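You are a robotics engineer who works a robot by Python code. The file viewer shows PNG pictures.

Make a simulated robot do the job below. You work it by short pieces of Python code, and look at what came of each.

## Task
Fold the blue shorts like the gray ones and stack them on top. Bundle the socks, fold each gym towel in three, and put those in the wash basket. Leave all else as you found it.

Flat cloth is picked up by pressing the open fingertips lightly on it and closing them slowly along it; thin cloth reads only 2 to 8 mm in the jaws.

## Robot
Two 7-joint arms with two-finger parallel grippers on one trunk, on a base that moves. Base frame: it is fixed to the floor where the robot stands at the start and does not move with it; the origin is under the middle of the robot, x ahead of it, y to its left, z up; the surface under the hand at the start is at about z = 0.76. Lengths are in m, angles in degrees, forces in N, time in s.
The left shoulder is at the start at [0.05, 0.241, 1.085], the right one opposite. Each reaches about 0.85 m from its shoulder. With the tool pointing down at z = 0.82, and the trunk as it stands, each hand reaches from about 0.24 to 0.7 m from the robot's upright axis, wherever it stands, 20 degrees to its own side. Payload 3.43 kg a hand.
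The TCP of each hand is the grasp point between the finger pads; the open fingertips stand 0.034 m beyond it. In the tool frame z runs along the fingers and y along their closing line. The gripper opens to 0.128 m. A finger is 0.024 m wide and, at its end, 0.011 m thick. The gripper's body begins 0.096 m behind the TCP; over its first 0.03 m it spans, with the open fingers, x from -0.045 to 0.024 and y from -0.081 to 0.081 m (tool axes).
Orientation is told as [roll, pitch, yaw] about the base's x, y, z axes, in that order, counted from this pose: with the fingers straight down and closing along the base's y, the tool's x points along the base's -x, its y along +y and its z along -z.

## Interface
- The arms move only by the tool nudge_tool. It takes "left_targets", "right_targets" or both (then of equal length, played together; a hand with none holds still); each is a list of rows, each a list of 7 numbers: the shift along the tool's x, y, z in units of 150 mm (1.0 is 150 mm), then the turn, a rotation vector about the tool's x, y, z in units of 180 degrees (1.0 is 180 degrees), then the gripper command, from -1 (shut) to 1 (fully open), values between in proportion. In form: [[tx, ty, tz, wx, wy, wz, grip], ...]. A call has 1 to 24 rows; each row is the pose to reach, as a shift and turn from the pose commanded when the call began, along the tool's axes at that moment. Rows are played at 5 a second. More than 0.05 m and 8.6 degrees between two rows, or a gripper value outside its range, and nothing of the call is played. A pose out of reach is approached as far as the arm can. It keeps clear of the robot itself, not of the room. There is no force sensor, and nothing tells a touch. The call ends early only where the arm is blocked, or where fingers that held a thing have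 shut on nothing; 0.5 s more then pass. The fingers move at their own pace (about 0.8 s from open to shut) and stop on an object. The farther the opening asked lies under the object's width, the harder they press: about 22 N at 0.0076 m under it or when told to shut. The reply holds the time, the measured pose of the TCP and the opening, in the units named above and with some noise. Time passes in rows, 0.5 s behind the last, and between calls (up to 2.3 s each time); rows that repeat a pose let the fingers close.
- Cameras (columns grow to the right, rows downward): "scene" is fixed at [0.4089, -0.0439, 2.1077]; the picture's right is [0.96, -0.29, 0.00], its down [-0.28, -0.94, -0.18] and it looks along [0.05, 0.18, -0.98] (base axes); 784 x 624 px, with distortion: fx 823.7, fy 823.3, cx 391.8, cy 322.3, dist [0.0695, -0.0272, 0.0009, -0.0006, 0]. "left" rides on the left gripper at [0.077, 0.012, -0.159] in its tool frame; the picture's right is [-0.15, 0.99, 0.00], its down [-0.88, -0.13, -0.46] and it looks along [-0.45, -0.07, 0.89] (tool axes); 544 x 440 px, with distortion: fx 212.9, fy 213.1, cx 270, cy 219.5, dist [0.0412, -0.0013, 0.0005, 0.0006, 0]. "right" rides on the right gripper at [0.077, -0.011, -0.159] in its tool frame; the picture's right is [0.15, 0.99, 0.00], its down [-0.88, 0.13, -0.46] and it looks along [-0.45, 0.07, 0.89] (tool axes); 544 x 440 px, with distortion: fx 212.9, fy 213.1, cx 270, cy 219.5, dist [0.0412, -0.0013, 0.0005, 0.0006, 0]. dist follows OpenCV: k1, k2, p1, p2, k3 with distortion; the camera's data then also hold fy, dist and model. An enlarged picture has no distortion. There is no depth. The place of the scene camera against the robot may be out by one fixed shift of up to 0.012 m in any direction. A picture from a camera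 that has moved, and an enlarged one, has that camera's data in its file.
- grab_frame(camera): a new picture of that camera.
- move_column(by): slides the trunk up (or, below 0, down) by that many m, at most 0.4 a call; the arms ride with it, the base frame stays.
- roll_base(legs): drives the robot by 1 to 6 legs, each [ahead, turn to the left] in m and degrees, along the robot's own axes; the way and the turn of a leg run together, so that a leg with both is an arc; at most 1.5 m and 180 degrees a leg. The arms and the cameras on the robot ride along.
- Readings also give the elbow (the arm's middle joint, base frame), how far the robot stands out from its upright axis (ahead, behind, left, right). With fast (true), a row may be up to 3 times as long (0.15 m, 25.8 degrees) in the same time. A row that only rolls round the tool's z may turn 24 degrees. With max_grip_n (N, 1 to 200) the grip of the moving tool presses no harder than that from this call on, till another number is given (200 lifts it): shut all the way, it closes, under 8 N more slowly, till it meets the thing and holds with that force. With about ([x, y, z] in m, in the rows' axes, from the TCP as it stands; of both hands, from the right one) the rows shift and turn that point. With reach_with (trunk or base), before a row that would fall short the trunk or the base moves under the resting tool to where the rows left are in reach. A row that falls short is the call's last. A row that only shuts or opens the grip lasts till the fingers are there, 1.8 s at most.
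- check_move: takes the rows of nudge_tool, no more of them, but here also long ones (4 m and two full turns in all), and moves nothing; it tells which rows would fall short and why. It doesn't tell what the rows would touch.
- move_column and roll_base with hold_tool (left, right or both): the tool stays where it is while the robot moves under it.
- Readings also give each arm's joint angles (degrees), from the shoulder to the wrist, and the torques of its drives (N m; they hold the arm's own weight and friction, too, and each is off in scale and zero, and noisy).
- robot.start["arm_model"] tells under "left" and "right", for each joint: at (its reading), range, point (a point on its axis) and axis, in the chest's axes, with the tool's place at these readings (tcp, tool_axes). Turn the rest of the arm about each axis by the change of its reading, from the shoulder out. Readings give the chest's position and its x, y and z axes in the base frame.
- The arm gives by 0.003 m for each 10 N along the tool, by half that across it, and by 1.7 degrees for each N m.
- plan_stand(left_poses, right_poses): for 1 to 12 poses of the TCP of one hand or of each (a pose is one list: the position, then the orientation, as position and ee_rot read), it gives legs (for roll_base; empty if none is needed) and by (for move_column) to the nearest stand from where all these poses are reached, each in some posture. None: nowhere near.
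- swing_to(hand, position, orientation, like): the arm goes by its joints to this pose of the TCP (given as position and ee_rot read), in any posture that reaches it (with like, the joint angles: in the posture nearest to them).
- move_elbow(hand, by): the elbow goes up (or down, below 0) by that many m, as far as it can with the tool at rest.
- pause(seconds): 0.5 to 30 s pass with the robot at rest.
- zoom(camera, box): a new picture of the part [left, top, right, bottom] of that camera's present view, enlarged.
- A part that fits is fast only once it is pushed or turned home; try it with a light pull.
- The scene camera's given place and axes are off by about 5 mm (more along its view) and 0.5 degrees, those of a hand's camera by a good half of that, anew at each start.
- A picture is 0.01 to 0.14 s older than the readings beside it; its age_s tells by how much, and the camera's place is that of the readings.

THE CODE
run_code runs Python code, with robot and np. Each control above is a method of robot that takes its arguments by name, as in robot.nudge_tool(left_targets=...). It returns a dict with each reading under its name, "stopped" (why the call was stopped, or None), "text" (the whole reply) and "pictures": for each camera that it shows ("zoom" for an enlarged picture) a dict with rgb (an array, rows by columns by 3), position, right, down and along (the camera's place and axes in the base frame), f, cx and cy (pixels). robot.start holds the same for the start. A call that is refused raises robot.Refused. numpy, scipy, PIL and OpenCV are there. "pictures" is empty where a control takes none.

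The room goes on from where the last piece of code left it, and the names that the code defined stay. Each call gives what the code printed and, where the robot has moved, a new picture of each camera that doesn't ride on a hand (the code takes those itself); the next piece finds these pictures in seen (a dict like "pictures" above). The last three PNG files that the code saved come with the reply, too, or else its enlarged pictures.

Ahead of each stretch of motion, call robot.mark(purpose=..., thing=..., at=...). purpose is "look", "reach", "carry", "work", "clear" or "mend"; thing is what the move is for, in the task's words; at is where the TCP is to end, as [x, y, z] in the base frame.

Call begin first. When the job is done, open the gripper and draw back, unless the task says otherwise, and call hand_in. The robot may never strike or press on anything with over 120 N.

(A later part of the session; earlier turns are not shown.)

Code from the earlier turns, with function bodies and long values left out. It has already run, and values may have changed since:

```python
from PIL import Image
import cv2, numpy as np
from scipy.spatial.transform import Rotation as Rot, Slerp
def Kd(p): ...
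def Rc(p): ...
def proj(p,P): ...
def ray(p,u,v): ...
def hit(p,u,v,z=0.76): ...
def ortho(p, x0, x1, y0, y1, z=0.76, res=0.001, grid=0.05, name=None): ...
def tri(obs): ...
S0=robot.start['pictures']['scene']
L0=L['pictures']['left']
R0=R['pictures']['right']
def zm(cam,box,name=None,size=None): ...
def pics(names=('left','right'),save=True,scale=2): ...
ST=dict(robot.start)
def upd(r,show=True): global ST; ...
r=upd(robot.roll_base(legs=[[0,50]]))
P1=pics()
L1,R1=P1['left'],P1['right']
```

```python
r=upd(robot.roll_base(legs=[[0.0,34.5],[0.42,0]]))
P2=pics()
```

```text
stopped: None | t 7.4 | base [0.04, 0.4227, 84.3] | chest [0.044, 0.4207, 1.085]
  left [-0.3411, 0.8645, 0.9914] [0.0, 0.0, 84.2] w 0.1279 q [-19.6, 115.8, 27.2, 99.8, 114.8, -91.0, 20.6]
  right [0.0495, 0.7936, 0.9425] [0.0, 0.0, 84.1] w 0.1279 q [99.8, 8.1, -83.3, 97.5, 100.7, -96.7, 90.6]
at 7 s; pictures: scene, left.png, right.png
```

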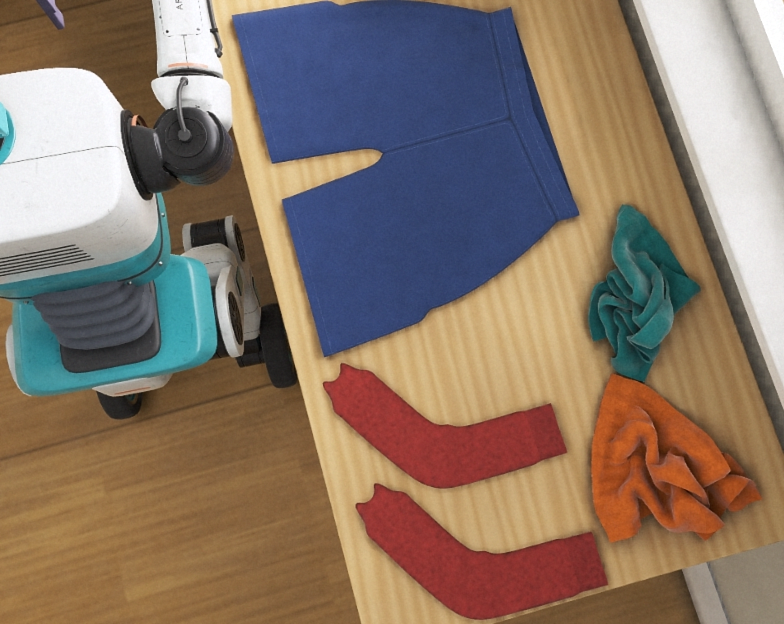

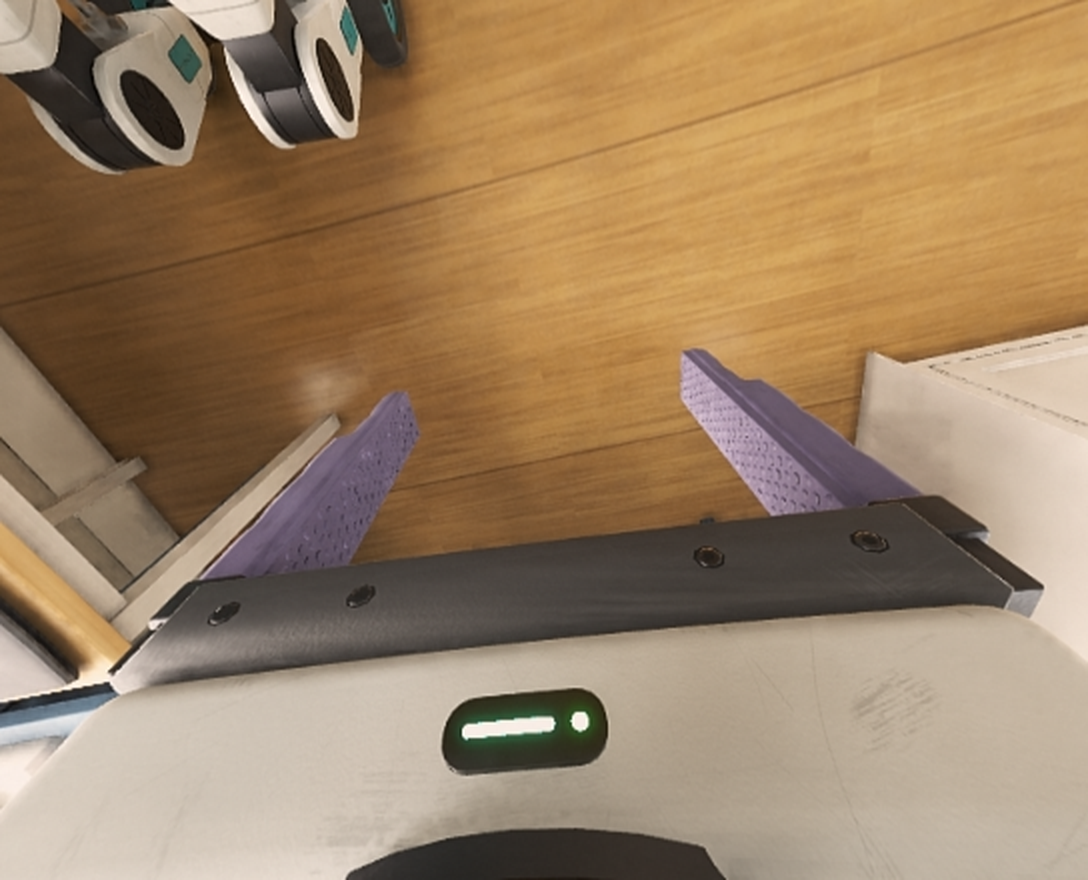

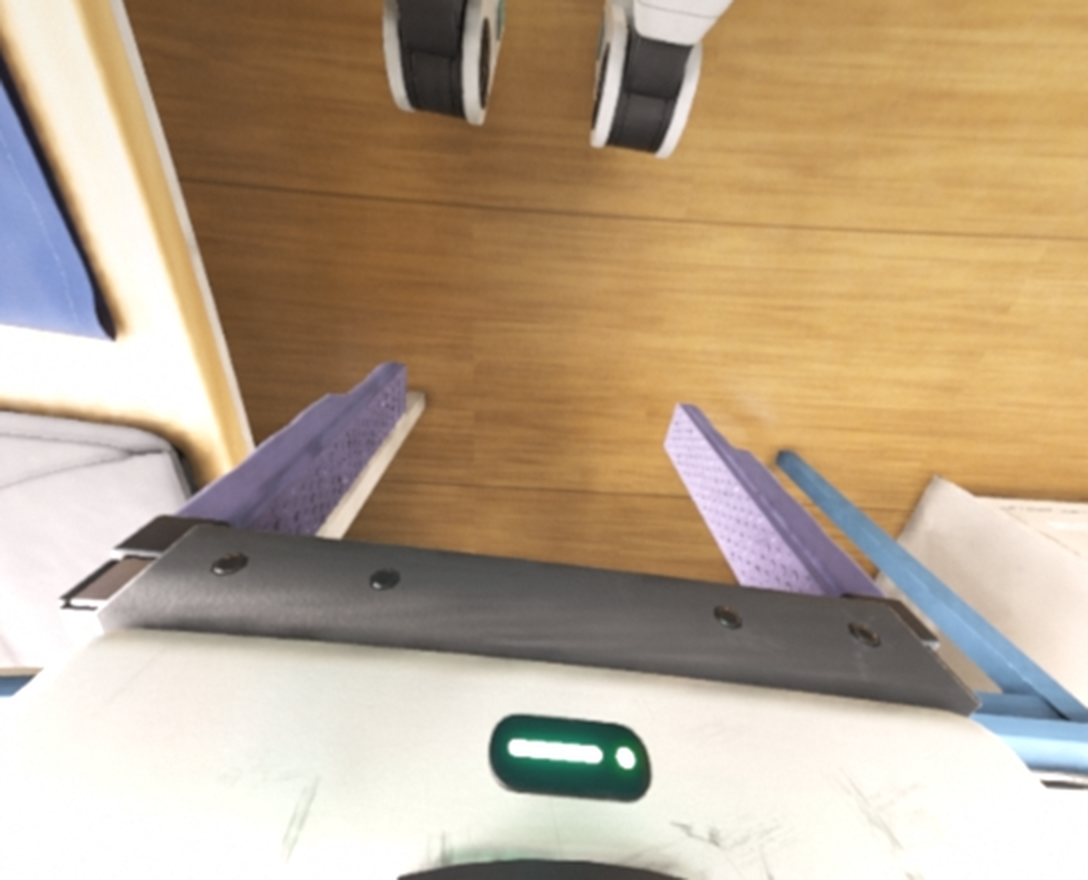

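```python
L2,R2=P2['left'],P2['right']; S2=seen['scene']
zm('right',(0,180,130,360),'a.png',2)
zm('left',(0,270,110,420),'b.png',2)
ortho(S2,-0.3,0.5,0.1,0.9,z=0.70,res=0.001,grid=0.05,name='c.png')
```

```text
at 7 s; pictures: a.png, b.png, c.png
```

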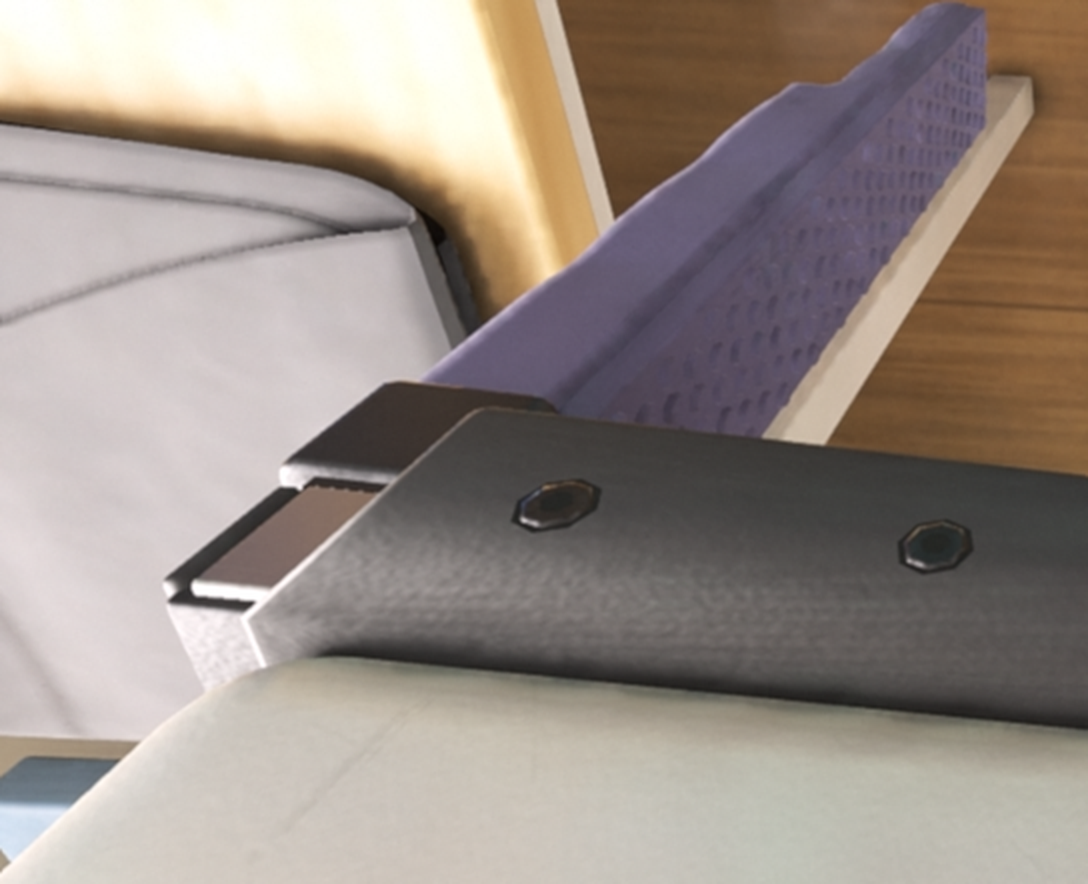

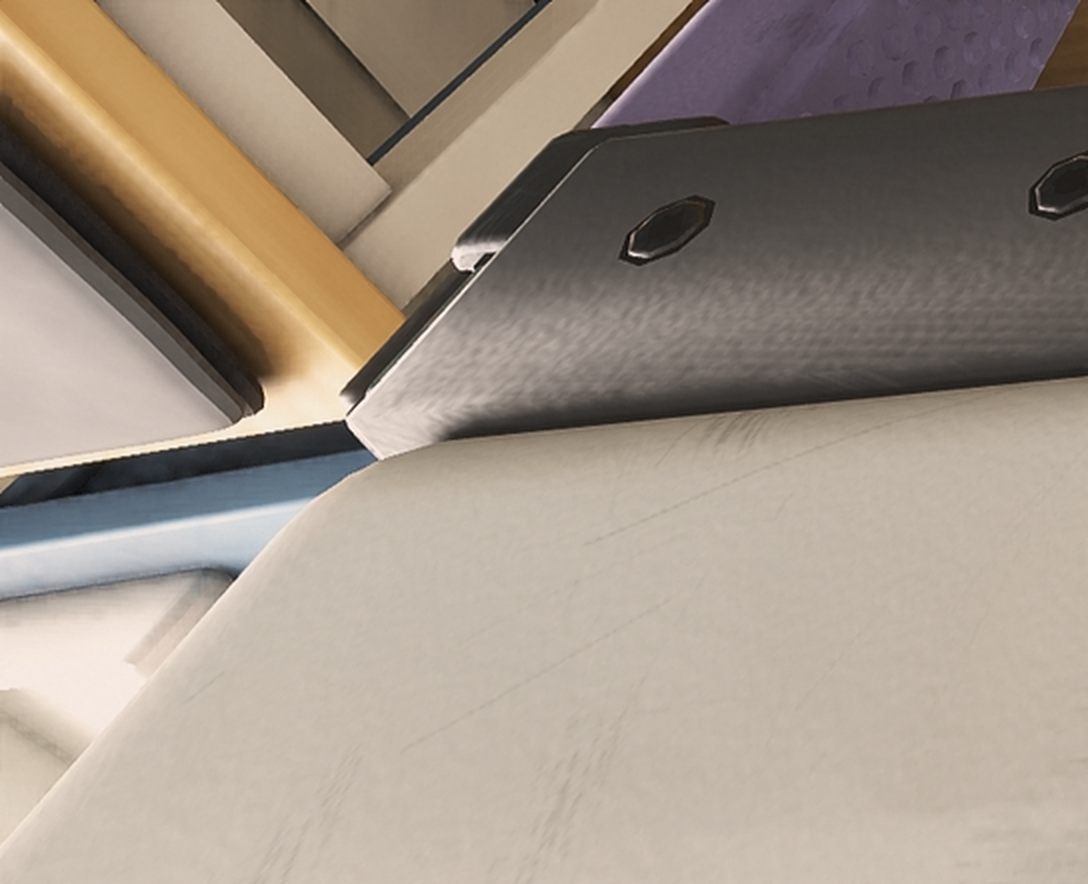

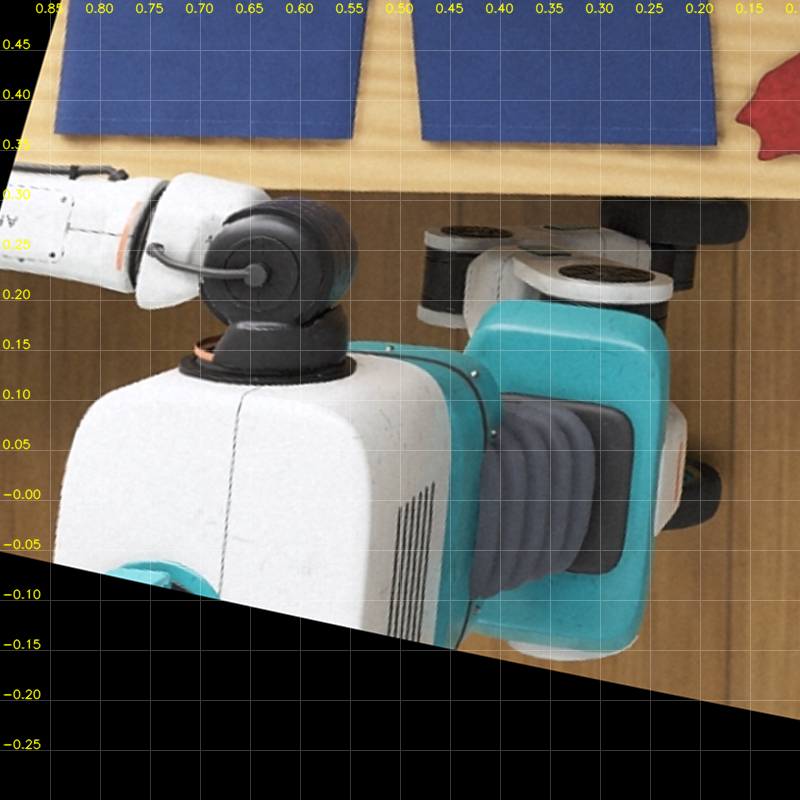

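```python
def simlegs(legs,x,y,h):
    for a,t in legs:
        t=np.radians(t);h0=np.radians(h)
        if abs(t)<1e-6: x+=a*np.cos(h0);y+=a*np.sin(h0)
        else: x+=a/t*(np.sin(h0+t)-np.sin(h0)); y+=-a/t*(np.cos(h0+t)-np.cos(h0))
        h+=np.degrees(t)
    return np.round([x,y,h],3)
legs=[[0.11,-85.0]]
print(simlegs(legs,0.044,0.4207,84.2))
robot.mark(purpose='reach',thing='blue shorts',at=[0.52,0.91,0.99])
r=upd(robot.roll_base(legs=legs))
P3=pics()
```

```text
[ 0.119  0.487 -0.8  ]
stopped: None | t 11.7 | base [0.1187, 0.4863, -1.7] | chest [0.1187, 0.4864, 1.085]
  left [0.5339, 0.9022, 0.9911] [0.0, 0.0, -1.7] w 0.1279 q [-19.6, 115.8, 27.1, 99.9, 114.8, -90.9, 20.6]
  right [0.4908, 0.5071, 0.9424] [0.0, 0.0, -1.8] w 0.1279 q [99.7, 8.2, -83.2, 97.6, 100.7, -96.7, 90.6]
at 12 s; pictures: scene, left.png, right.png
```

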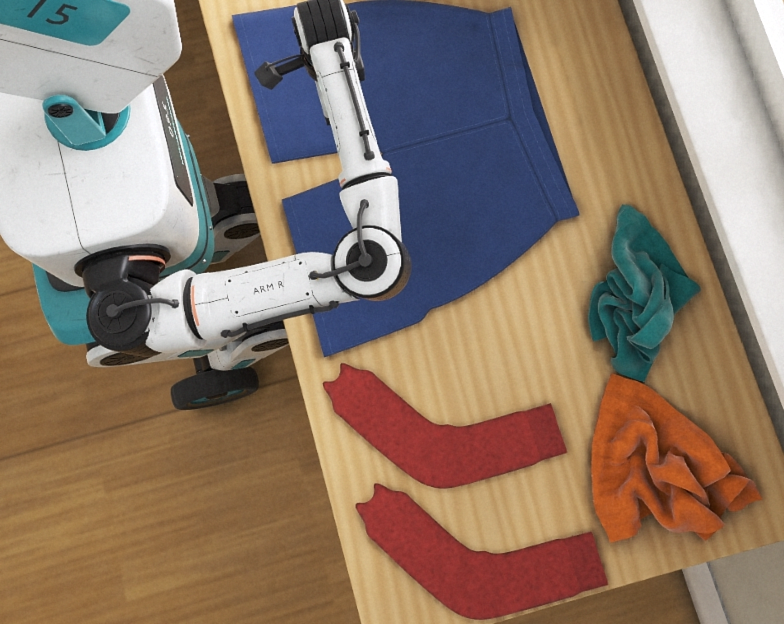

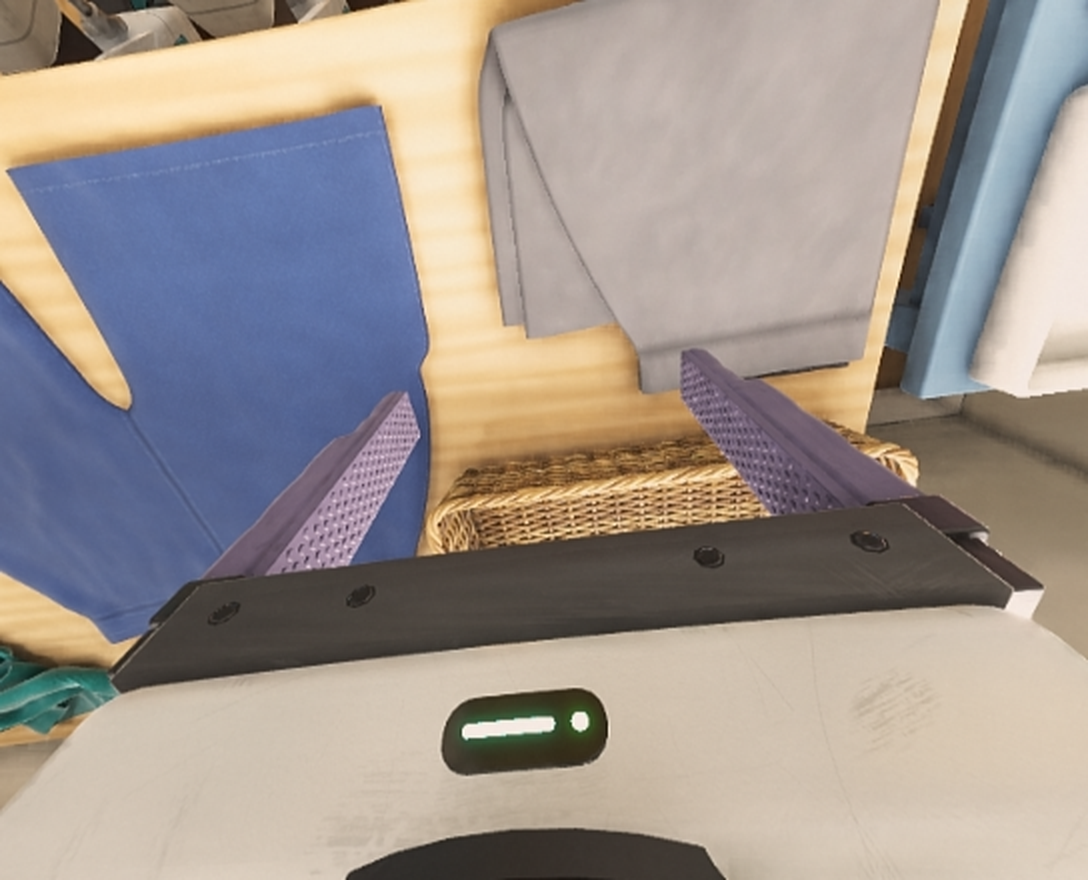

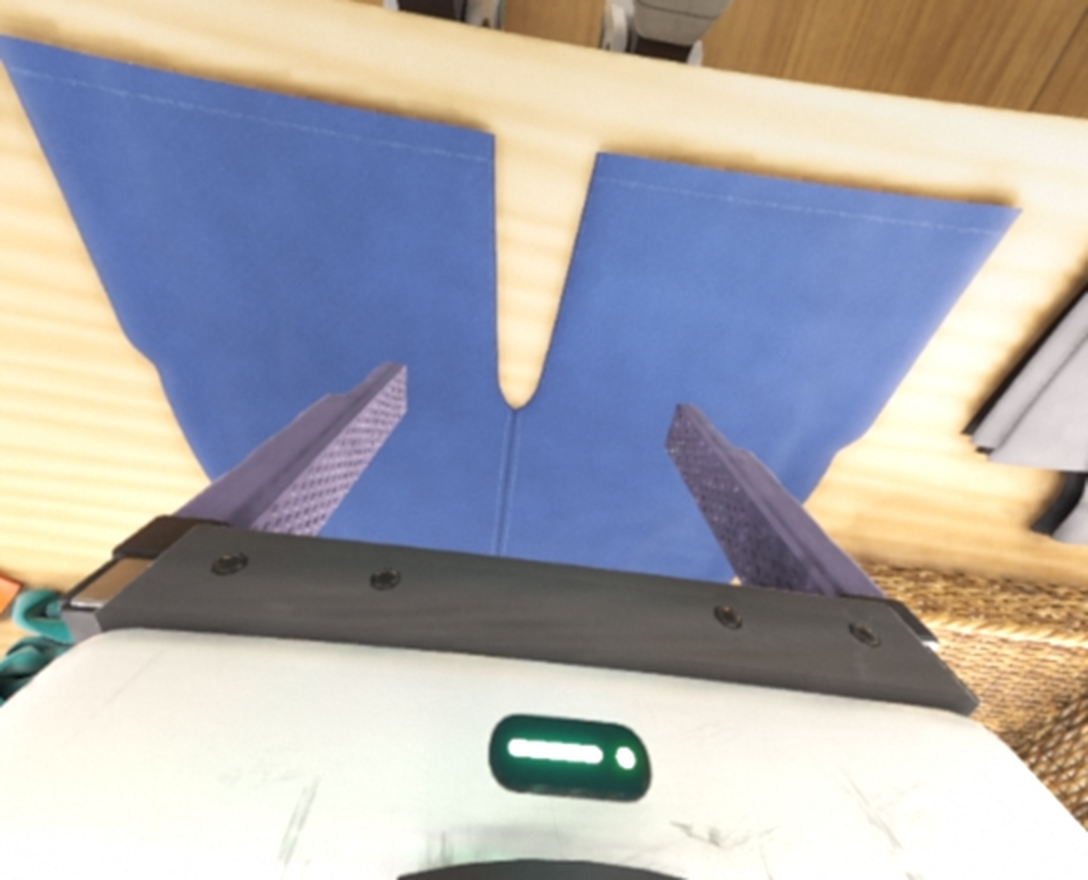

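```python
L3,R3=P3['left'],P3['right']; S3=seen['scene']
ZG=zm('left',(220,0,480,215),'a.png',2)
ZG2=zm('right',(450,120,544,290),'b.png',2)
ortho(L3,0.28,0.80,0.6,1.35,z=0.785,res=0.0006,name='c.png')
print('basket rim near right',tri([(L3,432/2,515/2),(R3,772/2,600/2)]))
print('gray hem corner',tri([(L3,527/2,337/2),(R3,990/2,461/2)]))
print('gray hem corner low',tri([(L3,504/2,325/2),(R3,972/2,446/2)]))
print('gray waist corner',tri([(L3,641/2,393/2),(R3,1056/2,538/2)]))
print('blue hem L',tri([(L3,382/2,105/2),(R3,1021/2,210/2)]))
print('blue hem Li',tri([(L3,7/2,169/2),(R3,597/2,153/2)]))
print('crotch',tri([(L3,129/2,409/2),(R3,515/2,408/2)]))
```

```text
basket rim near right (array([0.70719221, 0.7579263 , 0.79944241]), [array([-0.2,  2.8]), array([ 0.4, -3. ])])
gray hem corner (array([0.54742877, 0.88804058, 0.78474089]), [array([0.1, 2.5]), array([ 1.3, -2.3])])
gray hem corner low (array([0.5358539 , 0.87016942, 0.78167487]), [array([0.1, 3.2]), array([ 1.7, -3. ])])
gray waist corner (array([0.61366134, 0.98034103, 0.78874133]), [array([-0. ,  1.8]), array([ 0.7, -1.7])])
blue hem L (array([0.37316313, 0.81726058, 0.76703819]), [array([0.8, 3.1]), array([ 2.5, -2.8])])
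blue hem Li (array([0.36726821, 0.53202248, 0.76105474]), [array([2.1, 3. ]), array([ 0.8, -3.3])])
crotch (array([0.55577619, 0.49409143, 0.75965422]), [array([0.1, 1.7]), array([ 0.5, -1.8])])
at 12 s; pictures: a.png, b.png, c.png
```

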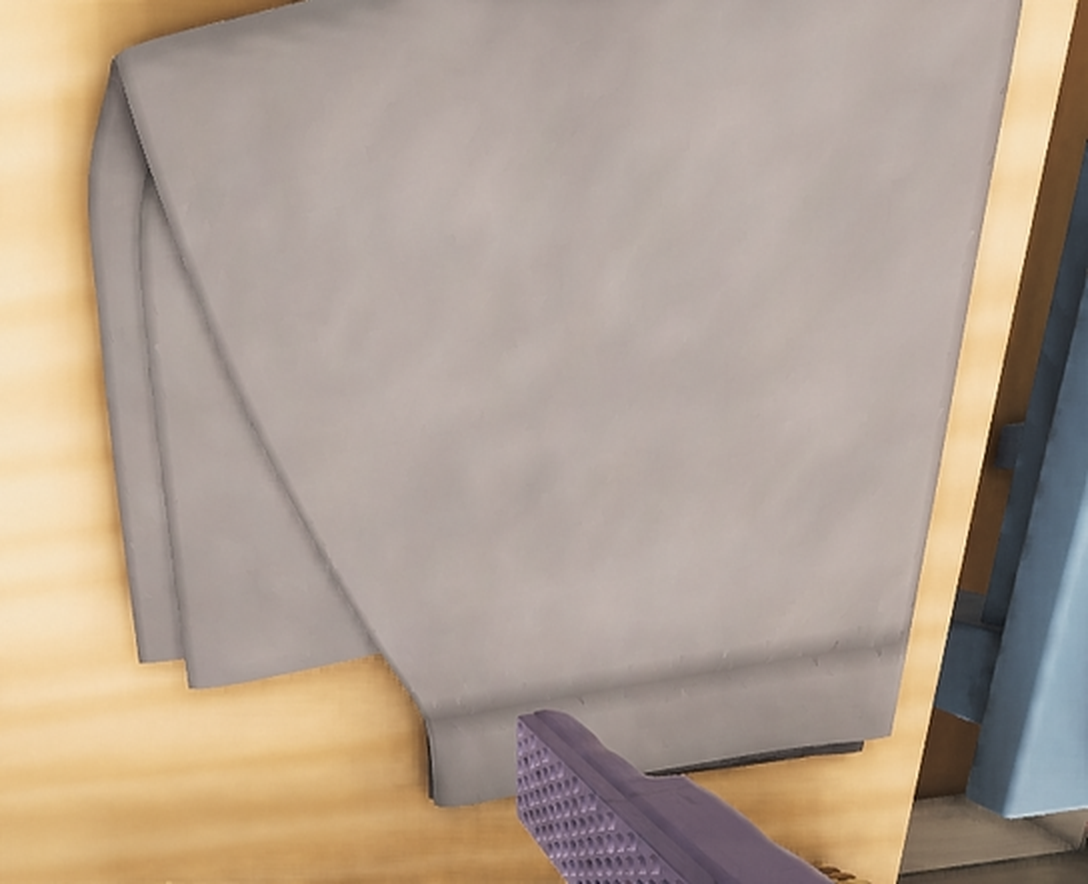

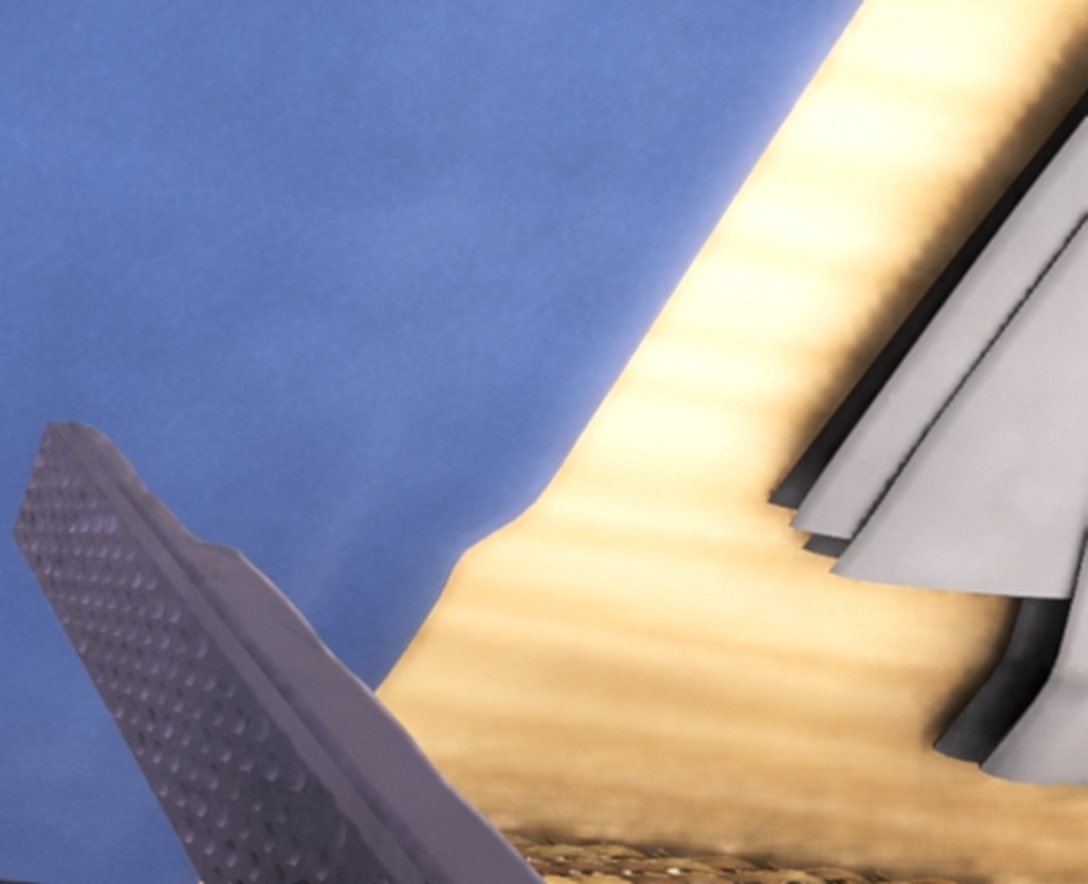

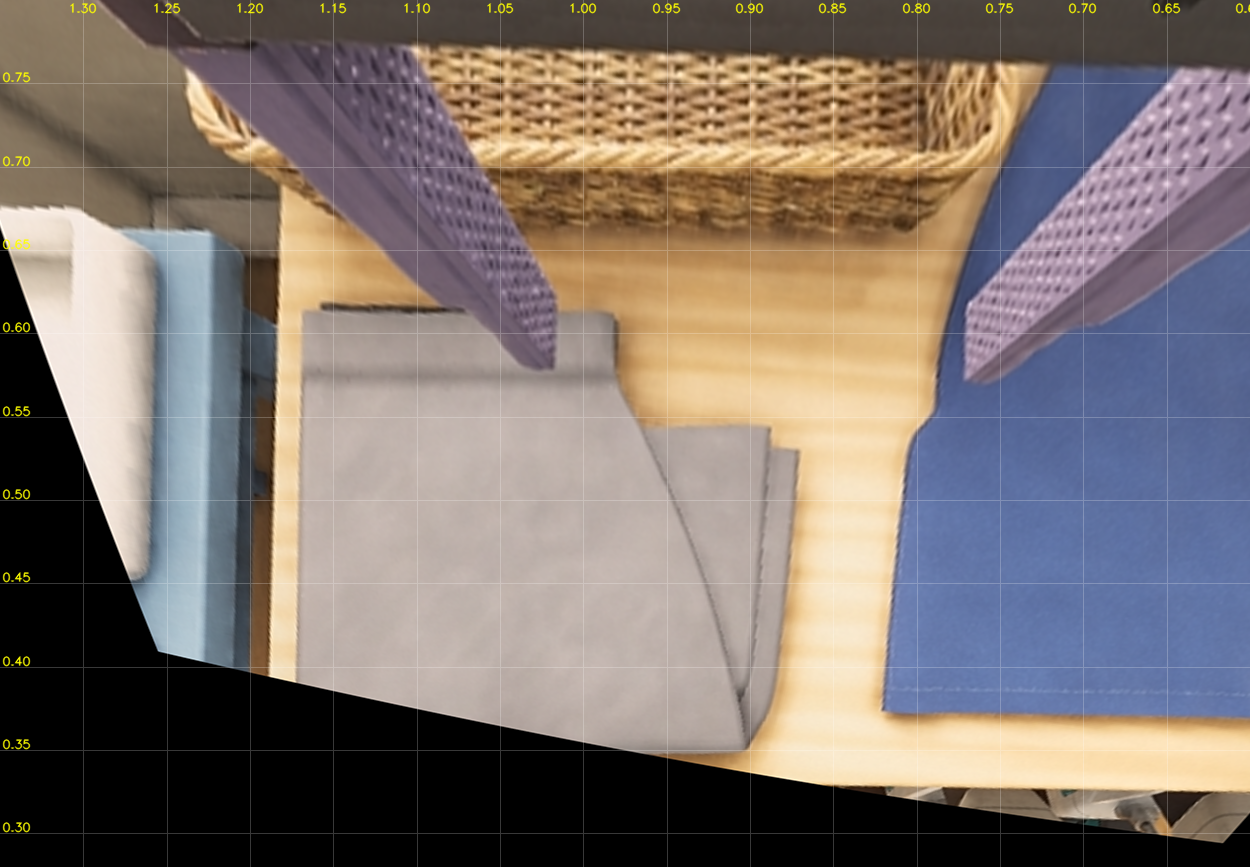

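```python
from scipy.optimize import least_squares
views={'S':(S2,'scene'),'L0':(L0,'left'),'R0':(R0,'right'),'L1':(L1,'left'),'R1':(R1,'right'),'L3':(L3,'left'),'R3':(R3,'right')}
obs={'A':{'S':(325,356),'L0':(125,153.5),'R0':(364,176),'R1':(143,148.5)},
 'B':{'S':(283,199),'L0':(288.5,131.5),'R0':(532,201),'R1':(247.5,274),'R3':(247.5,67)},
 'C':{'S':(382,154),'L0':(312.5,226),'R0':(481,289),'L3':(64.5,204.5),'R3':(257.5,204)},
 'D':{'S':(273,163),'L0':(330,125.5),'L3':(3.5,84.5),'R3':(298.5,76.5),'L1':(104,266)},
 'E':{'S':(233,15),'L0':(526,94.5),'L3':(191,52.5),'R3':(510.5,105)},
 'T1':{'S':(343,363),'L0':(123,168),'R0':(346.5,187),'R1':(122.5,145.5)},
 'T2':{'S':(324,382),'L0':(99,147.5),'R0':(340.5,162),'R1':(128,117.5)},
 'T3':{'S':(377,484),'L0':(12,182),'R0':(223.5,169.5)},
 'T4':{'S':(357,503),'R0':(209,140)}}
tiles=[]
for k,d in obs.items():
    row=[]
    for v,(u0,v0) in d.items():
        im=views[v][0]['rgb']
        M=np.array([[8,0,80-8*u0],[0,8,80-8*v0]],float)
        t=cv2.warpAffine(im,M,(160,160),flags=cv2.INTER_CUBIC)
        cv2.drawMarker(t,(80,80),(0,255,0),cv2.MARKER_CROSS,16,1); cv2.putText(t,k+' '+v,(2,14),0,.5,(0,0,0),1)
        row.append(t)
    while len(row)<5: row.append(np.zeros((160,160,3),np.uint8))
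    tiles.append(np.hstack(row))
Image.fromarray(np.vstack(tiles)).save('a.png')
```

```text
at 12 s; pictures: a.png
```

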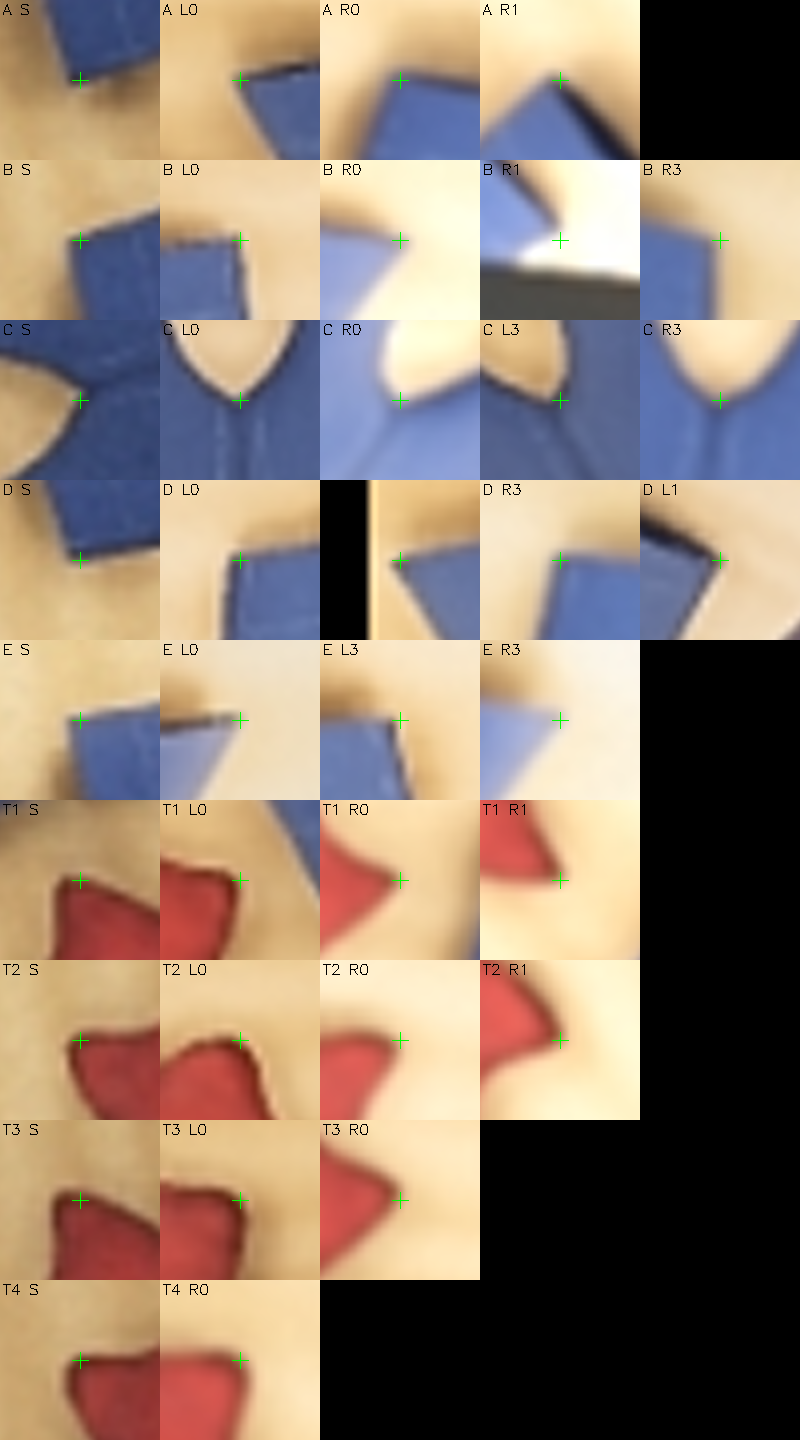

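```python
corr={'A':{'S':(-8,6),'L0':(-5,0),'R0':(-7,-10),'R1':(-5,-6)},
'B':{'S':(-13,-2),'L0':(0,-4),'R0':(8,-2),'R1':(2,-8),'R3':(-4,-5)},
'C':{'S':(5,-3),'L0':(-1,0),'R0':(-2,4),'L3':(-4,6),'R3':(-2,3)},
'D':{'S':(-8,0),'L0':(-8,-7),'L3':(-9,2),'R3':(-5,-8),'L1':(0,-3)},
'E':{'S':(-13,-2),'L0':(-2,-6),'L3':(-2,-2),'R3':(-1,-8)},
'T1':{'S':(-17,-5),'L0':(-2,-8),'R0':(-2,0),'R1':(2,0)},
'T2':{'S':(-12,-5),'L0':(0,-2),'R0':(-3,-4),'R1':(0,0)},
'T3':{'S':(-22,-7),'L0':(3,-8),'R0':(0,-2)},'T4':{'S':(-9,-3),'R0':(3,-2)}}
OB={k:{v:np.array(obs[k][v])+np.array(corr[k][v])/8 for v in obs[k]} for k in obs}
RB=np.diag([-1.,1,-1])
def Rof(e): return Rot.from_euler('xyz',e,degrees=True).as_matrix()@RB
def eof(Rm): return Rot.from_matrix(Rm@RB.T).as_euler('xyz',degrees=True)
tips={'left':[(408,392),(420,433),(682,352),(681,395)],'right':[(405,366),(406,410),(677,405),(666,443)]}
tipT=np.array([[.012,-.064,.034],[-.012,-.064,.034],[.012,.064,.034],[-.012,.064,.034]])
tipW={h:np.array(robot.start[h+'_position'])+tipT@Rof(robot.start[h+'_ee_rot']).T for h in tips}
for h,p in (('left',L0),('right',R0)): print(h,np.round(proj(p,tipW[h])*2+.5,1),tips[h])
def fixp(p,c):
    q=dict(p);M=Rc(p); q['position']=p['position']+c[3:6]@M
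    M2=Rot.from_rotvec(c[:3]).as_matrix()@M
    q['right'],q['down'],q['along']=M2; return q
names=list(OB); ci={'scene':0,'left':1,'right':2}
def res(x):
    C=x[:18].reshape(3,6);P=x[18:].reshape(-1,3);o=[]
    for i,k in enumerate(names):
        for v,uv in OB[k].items():
            p,c=views[v]; o+=list((proj(fixp(p,C[ci[c]]),P[i])[0]-uv)/0.7)
    for h,p in (('left',L0),('right',R0)):
        o+=list(((proj(fixp(p,C[ci[h]]),tipW[h])-(np.array(tips[h])-.5)/2)/1.5).ravel())
    o+=list(C[0,:3]/np.radians(.5))+list(C[0,3:]/[.009,.009,.012])
    for j in (1,2): o+=list(C[j,:3]/np.radians(.35))+list(C[j,3:]/.003)
    o+=list((P[:5,2]-P[:5,2].mean())/.002)+list((P[5:,2]-P[5:,2].mean())/.001)
    return np.array(o)
x0=np.r_[np.zeros(18),np.concatenate([hit(S2,*OB[k]['S']) for k in names])]
sol=least_squares(res,x0); CC=sol.x[:18].reshape(3,6)
print(np.degrees(CC[:,:3]).round(2),CC[:,3:].round(4),np.sqrt(np.mean(sol.fun**2)))
for k,p in zip(names,sol.x[18:].reshape(-1,3)): print(k,p.round(4))
def fx(p,c): return fixp(p,CC[ci[c]])
```

```text
left [[406.4 395.6]
 [420.1 439.4]
 [674.3 357.2]
 [674.5 404.9]] [(408, 392), (420, 433), (682, 352), (681, 395)]
right [[407.  359.3]
 [406.9 406.6]
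 [673.9 396.7]
 [660.3 440.3]] [(405, 366), (406, 410), (677, 405), (666, 443)]
[[ 0.02 -0.45  0.2 ]
 [ 0.2   0.16  0.93]
 [ 0.22  0.44  0.08]] [[-0.0007 -0.0062 -0.    ]
 [ 0.0015  0.0042  0.0114]
 [-0.0014 -0.0023  0.006 ]] 3.7834208275730385
A [0.3686 0.1783 0.7571]
B [0.3716 0.4605 0.7563]
C [0.5637 0.4916 0.7547]
D [0.3753 0.5207 0.7563]
E [0.3774 0.8128 0.7565]
T1 [0.3927 0.1608 0.7531]
T2 [0.3548 0.1387 0.7535]
T3 [ 0.3921 -0.0441  0.7529]
T4 [ 0.3512 -0.0662  0.753 ]
at 12 s; pictures: none, as the robot has not moved
```

```python
def report(x):
    C=x[:18].reshape(3,6);P=x[18:].reshape(-1,3)
    for i,k in enumerate(names):
        print(k,P[i].round(4),{v:tuple(np.round(proj(fixp(views[v][0],C[ci[views[v][1]]]),P[i])[0]-uv,1).tolist()) for v,uv in OB[k].items()})
    for h,p in (('left',L0),('right',R0)): print(h,(proj(fixp(p,C[ci[h]]),tipW[h])-(np.array(tips[h])-.5)/2).round(1).tolist())
    print(np.degrees(C[:,:3]).round(2),C[:,3:].round(4))
report(sol.x)
print(hit(L1,104,266,0.765))
```

```text
A [0.3686 0.1783 0.7571] {'S': (-0.2, -1.3), 'L0': (0.8, -1.7), 'R0': (-0.5, 1.3), 'R1': (-0.7, -1.3)}
B [0.3716 0.4605 0.7563] {'S': (-0.7, -0.2), 'L0': (-0.9, 0.6), 'R0': (1.4, -0.1), 'R1': (-0.4, -2.7), 'R3': (0.5, 1.2)}
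C [0.5637 0.4916 0.7547] {'S': (0.5, -1.1), 'L0': (-1.2, 2.2), 'R0': (-0.6, -0.8), 'L3': (-1.0, -2.8), 'R3': (1.4, 1.0)}
D [0.3753 0.5207 0.7563] {'S': (1.5, 2.9), 'L0': (-4.8, 3.9), 'L3': (-4.2, -2.1), 'R3': (-4.9, 1.8), 'L1': (20.6, 12.0)}
E [0.3774 0.8128 0.7565] {'S': (-0.6, -0.3), 'L0': (-0.5, 3.7), 'L3': (0.5, -2.3), 'R3': (0.0, -0.9)}
T1 [0.3927 0.1608 0.7531] {'S': (-0.1, -0.6), 'L0': (0.5, -0.6), 'R0': (0.2, 1.0), 'R1': (-0.2, -1.3)}
T2 [0.3548 0.1387 0.7535] {'S': (-0.1, -0.5), 'L0': (1.2, -1.4), 'R0': (0.3, 1.9), 'R1': (-0.2, -1.9)}
T3 [ 0.3921 -0.0441  0.7529] {'S': (1.0, -0.3), 'L0': (-0.5, -1.8), 'R0': (0.1, 0.8)}
T4 [ 0.3512 -0.0662  0.753 ] {'S': (-1.3, 1.3), 'R0': (0.6, 1.4)}
left [[-5.4, -6.0], [-4.1, -3.0], [0.1, -4.5], [0.1, -0.2]]
right [[2.3, -2.9], [1.8, -0.6], [3.9, -3.1], [2.1, 0.3]]
[[ 0.02 -0.45  0.2 ]
 [ 0.2   0.16  0.93]
 [ 0.22  0.44  0.08]] [[-0.0007 -0.0062 -0.    ]
 [ 0.0015  0.0042  0.0114]
 [-0.0014 -0.0023  0.006 ]]
[0.35594107 0.46104683 0.765     ]
at 12 s; pictures: none, as the robot has not moved
```

```python
OB['B']['L1']=OB['D'].pop('L1')
def res(x):
    C=x[:18].reshape(3,6);P=x[18:].reshape(-1,3);o=[]
    for i,k in enumerate(names):
        for v,uv in OB[k].items():
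            p,c=views[v]; o+=list((proj(fixp(p,C[ci[c]]),P[i])[0]-uv)/0.7)
    for h,p in (('left',L0),('right',R0)):
        o+=list(((proj(fixp(p,C[ci[h]]),tipW[h])-(np.array(tips[h])-.5)/2)/2).ravel())
    o+=list(C[0,:3]/np.radians(.5))+list(C[0,3:]/[.009,.009,.012])
    for j in (1,2): o+=list(C[j,:3]/np.radians(.5))+list(C[j,3:]/.003)
    o+=list((P[:5,2]-P[:5,2].mean())/.002)+list((P[5:,2]-P[5:,2].mean())/.001)
    return np.array(o)
sol=least_squares(res,x0,loss='soft_l1'); CC=sol.x[:18].reshape(3,6); print(np.sqrt(np.mean(sol.fun**2)))
report(sol.x)
ortho(fx(S2,'scene'),0.28,1.05,-0.35,0.9,z=0.765,name='a.png')
```

```text
0.5033724286927891
A [0.3611 0.1794 0.7641] {'S': (-0.1, -0.4), 'L0': (0.4, -0.7), 'R0': (-0.5, 0.1), 'R1': (-0.2, -0.1)}
B [0.3664 0.4627 0.7616] {'S': (0.1, 0.3), 'L0': (-0.4, -0.1), 'R0': (0.4, -0.1), 'R1': (0.2, 0.1), 'R3': (-0.4, 0.3), 'L1': (0.7, 0.5)}
C [0.5565 0.4928 0.7612] {'S': (0.1, -0.5), 'L0': (-0.1, 0.2), 'R0': (-0.0, -0.6), 'L3': (-0.4, -0.4), 'R3': (0.0, 0.5)}
D [0.3679 0.5301 0.7617] {'S': (-0.1, -0.0), 'L0': (-0.1, 0.5), 'L3': (-0.1, -0.1), 'R3': (0.2, -0.0)}
E [0.3735 0.8152 0.764 ] {'S': (0.1, 0.1), 'L0': (0.0, -0.1), 'L3': (0.2, -0.2), 'R3': (-0.2, 0.1)}
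T1 [0.3848 0.1619 0.7606] {'S': (-0.1, 0.2), 'L0': (0.1, 0.4), 'R0': (0.3, -0.1), 'R1': (-0.0, -0.1)}
T2 [0.3472 0.14   0.761 ] {'S': (0.0, 0.3), 'L0': (0.5, 0.0), 'R0': (0.3, 0.6), 'R1': (0.2, -0.9)}
T3 [ 0.383  -0.0404  0.7604] {'S': (0.4, -0.7), 'L0': (-0.3, 0.4), 'R0': (-0.1, -1.1)}
T4 [ 0.3445 -0.0625  0.7606] {'S': (-0.4, 0.5), 'R0': (0.2, 0.5)}
left [[-0.2, -1.2], [0.8, 0.5], [-1.6, -1.0], [-1.1, 1.8]]
right [[0.6, -0.8], [0.1, 1.1], [-0.7, -1.5], [-2.0, 1.4]]
[[-0.16 -0.13 -0.09]
 [ 0.5   0.11 -0.09]
 [-0.3   0.04 -0.04]] [[-0.0007 -0.003  -0.0049]
 [-0.0009  0.001   0.002 ]
 [-0.0001 -0.0017  0.0021]]
at 12 s; pictures: a.png
```

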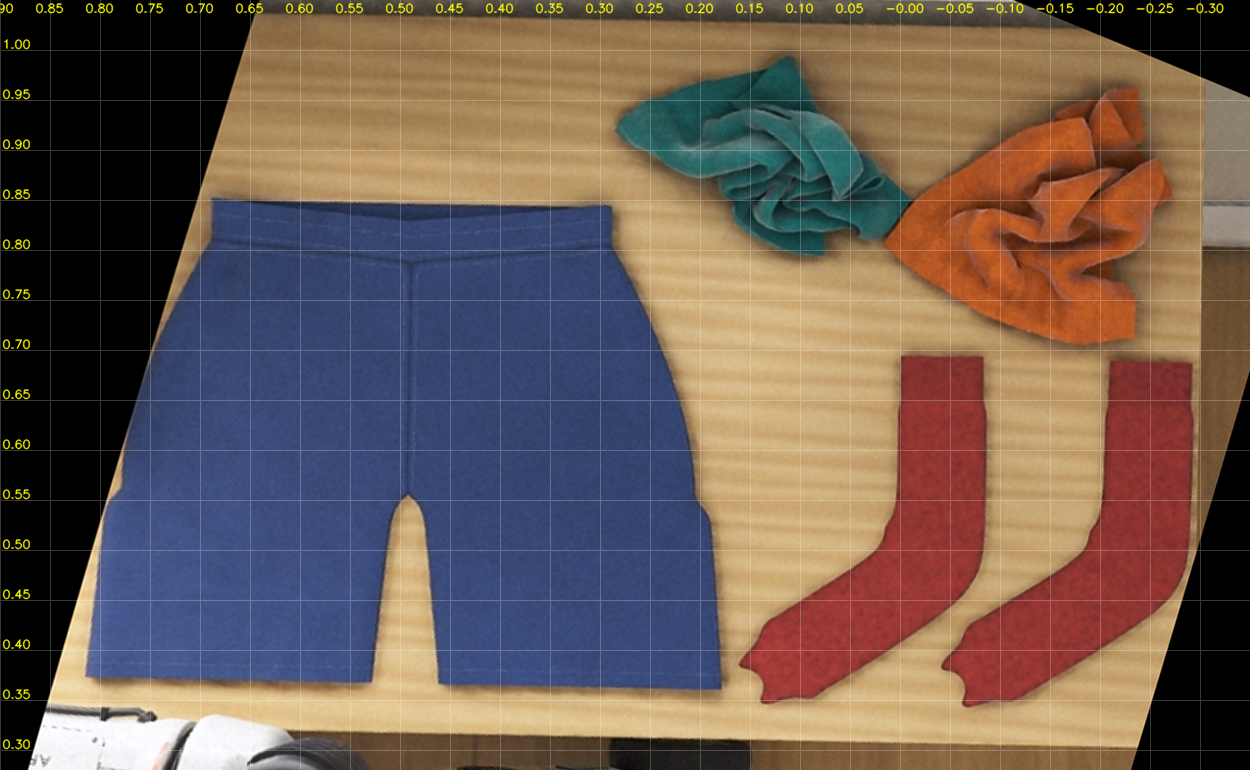

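```python
AM=robot.start['arm_model']
def rotm(a,t):
    a=a/np.linalg.norm(a);K=np.array([[0,-a[2],a[1]],[a[2],0,-a[0]],[-a[1],a[0],0]])
    return np.eye(3)+np.sin(t)*K+(1-np.cos(t))*K@K
class Arm:
    def __init__(s,h):
        m=AM[h]; s.h=h; s.q0=np.array(m['at']); s.ax=np.array(m['axis']); s.pt=np.array(m['point']); s.rng=np.array(m['range'])
        s.tcp=np.array(m['tcp']); s.R0=Rot.from_matrix(np.array(m['tool_axes']).T).as_matrix()
    def fk(s,q,full=False):
        Rm=np.eye(3);t=np.zeros(3);P=[];A=[]
        for i in range(7):
            P.append(Rm@s.pt[i]+t);A.append(Rm@s.ax[i])
            Ri=rotm(s.ax[i],np.radians(q[i]-s.q0[i])); t=t+Rm@(s.pt[i]-Ri@s.pt[i]); Rm=Rm@Ri
        p=Rm@s.tcp+t; Rt=Rm@s.R0
        return (p,Rt,np.array(P),np.array(A)) if full else (p,Rt)
    def ik(s,p,Rt,q0,margin=3,wq=2e-5):
        lo,hi=s.rng[:,0]+margin,s.rng[:,1]-margin; lo[3]=max(lo[3],14)
        q0=np.clip(q0,lo+1e-3,hi-1e-3)
        def f(q):
            a,b=s.fk(q); return np.r_[a-p,0.2*Rot.from_matrix(b@Rt.T).as_rotvec(),wq*(q-q0)]
        def J(q):
            a,b,P,A=s.fk(q,True); return np.vstack([np.cross(A,a-P).T*np.pi/180,0.2*A.T*np.pi/180,wq*np.eye(7)])
        r=least_squares(f,q0,jac=J,bounds=(lo,hi),max_nfev=60)
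        return r.x,np.linalg.norm(r.fun[:6])
ARM={h:Arm(h) for h in ('left','right')}
def Rz(d): return Rot.from_euler('z',d,degrees=True).as_matrix()
def tochest(p,Rt,b):  # b=(x,y,heading,chest z)
    Rb=Rz(b[2]); return Rb.T@(np.array(p)-[b[0],b[1],b[3]]),Rb.T@Rt
def ori(yaw=0,tilt=0,roll=0):
    # yaw of the hand; tilt>0: fingertips lean ahead (about the closing line); roll>0: fingertips lean to the hand's left
    return Rz(yaw)@Rot.from_euler('x',roll,degrees=True).as_matrix()@Rot.from_euler('y',-tilt,degrees=True).as_matrix()@RB
def tcp_from_tip(tip,Rt): return np.array(tip,float)-0.034*Rt[:,2]
SEED={'left':[[60,50,60,70,90,-90,60],[85,10,80,60,90,-60,0],[-19.6,115.8,27.1,99.9,114.8,-90.9,20.6]],'right':[[99.7,8.2,-83.2,97.6,100.7,-96.7,90.6]]}
def reach(h,tip,Rt,b,seeds=None,n=6):
    p,Rr=tochest(tcp_from_tip(tip,Rt),Rt,b); best=(None,9)
    rs=np.random.RandomState(0); a=ARM[h]
    for s0 in (seeds or SEED[h])+[rs.uniform(a.rng[:,0],a.rng[:,1]) for _ in range(n)]:
        q,e=a.ik(p,Rr,np.array(s0,float))
        if e<best[1]: best=(q,e)
        if e<5e-4: break
    return np.round(best[0]),round(best[1],4)
for h in ARM:
    p,Rt=ARM[h].fk(ST[h+'_joint angles']); print(h,Rz(-1.7)@p+ST['chest position'],ST[h+'_position'],eof(Rz(-1.7)@Rt))
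print(ori(0,30)[:,2],ori(0,0,30)[:,2])
ortho(fx(L3,'left'),0.55,0.85,0.65,1.3,z=0.835,res=0.0006,name='a.png')
ortho(fx(L0,'left'),0.55,0.85,0.65,1.3,z=0.835,res=0.0006,name='b.png')
ortho(fx(R3,'right'),0.55,0.85,0.65,1.3,z=0.835,res=0.0006,name='c.png')
```

```text
left [0.53326872 0.90248921 0.99100225] [0.5339, 0.9022, 0.9911] [-0.02335296 -0.00848701 -1.59765484]
right [0.49069383 0.50744854 0.9423729 ] [0.4908, 0.5071, 0.9424] [ 0.03711612  0.02747341 -1.69492082]
[ 0.5        0.        -0.8660254] [ 0.         0.5       -0.8660254]
at 12 s; pictures: a.png, b.png, c.png
```

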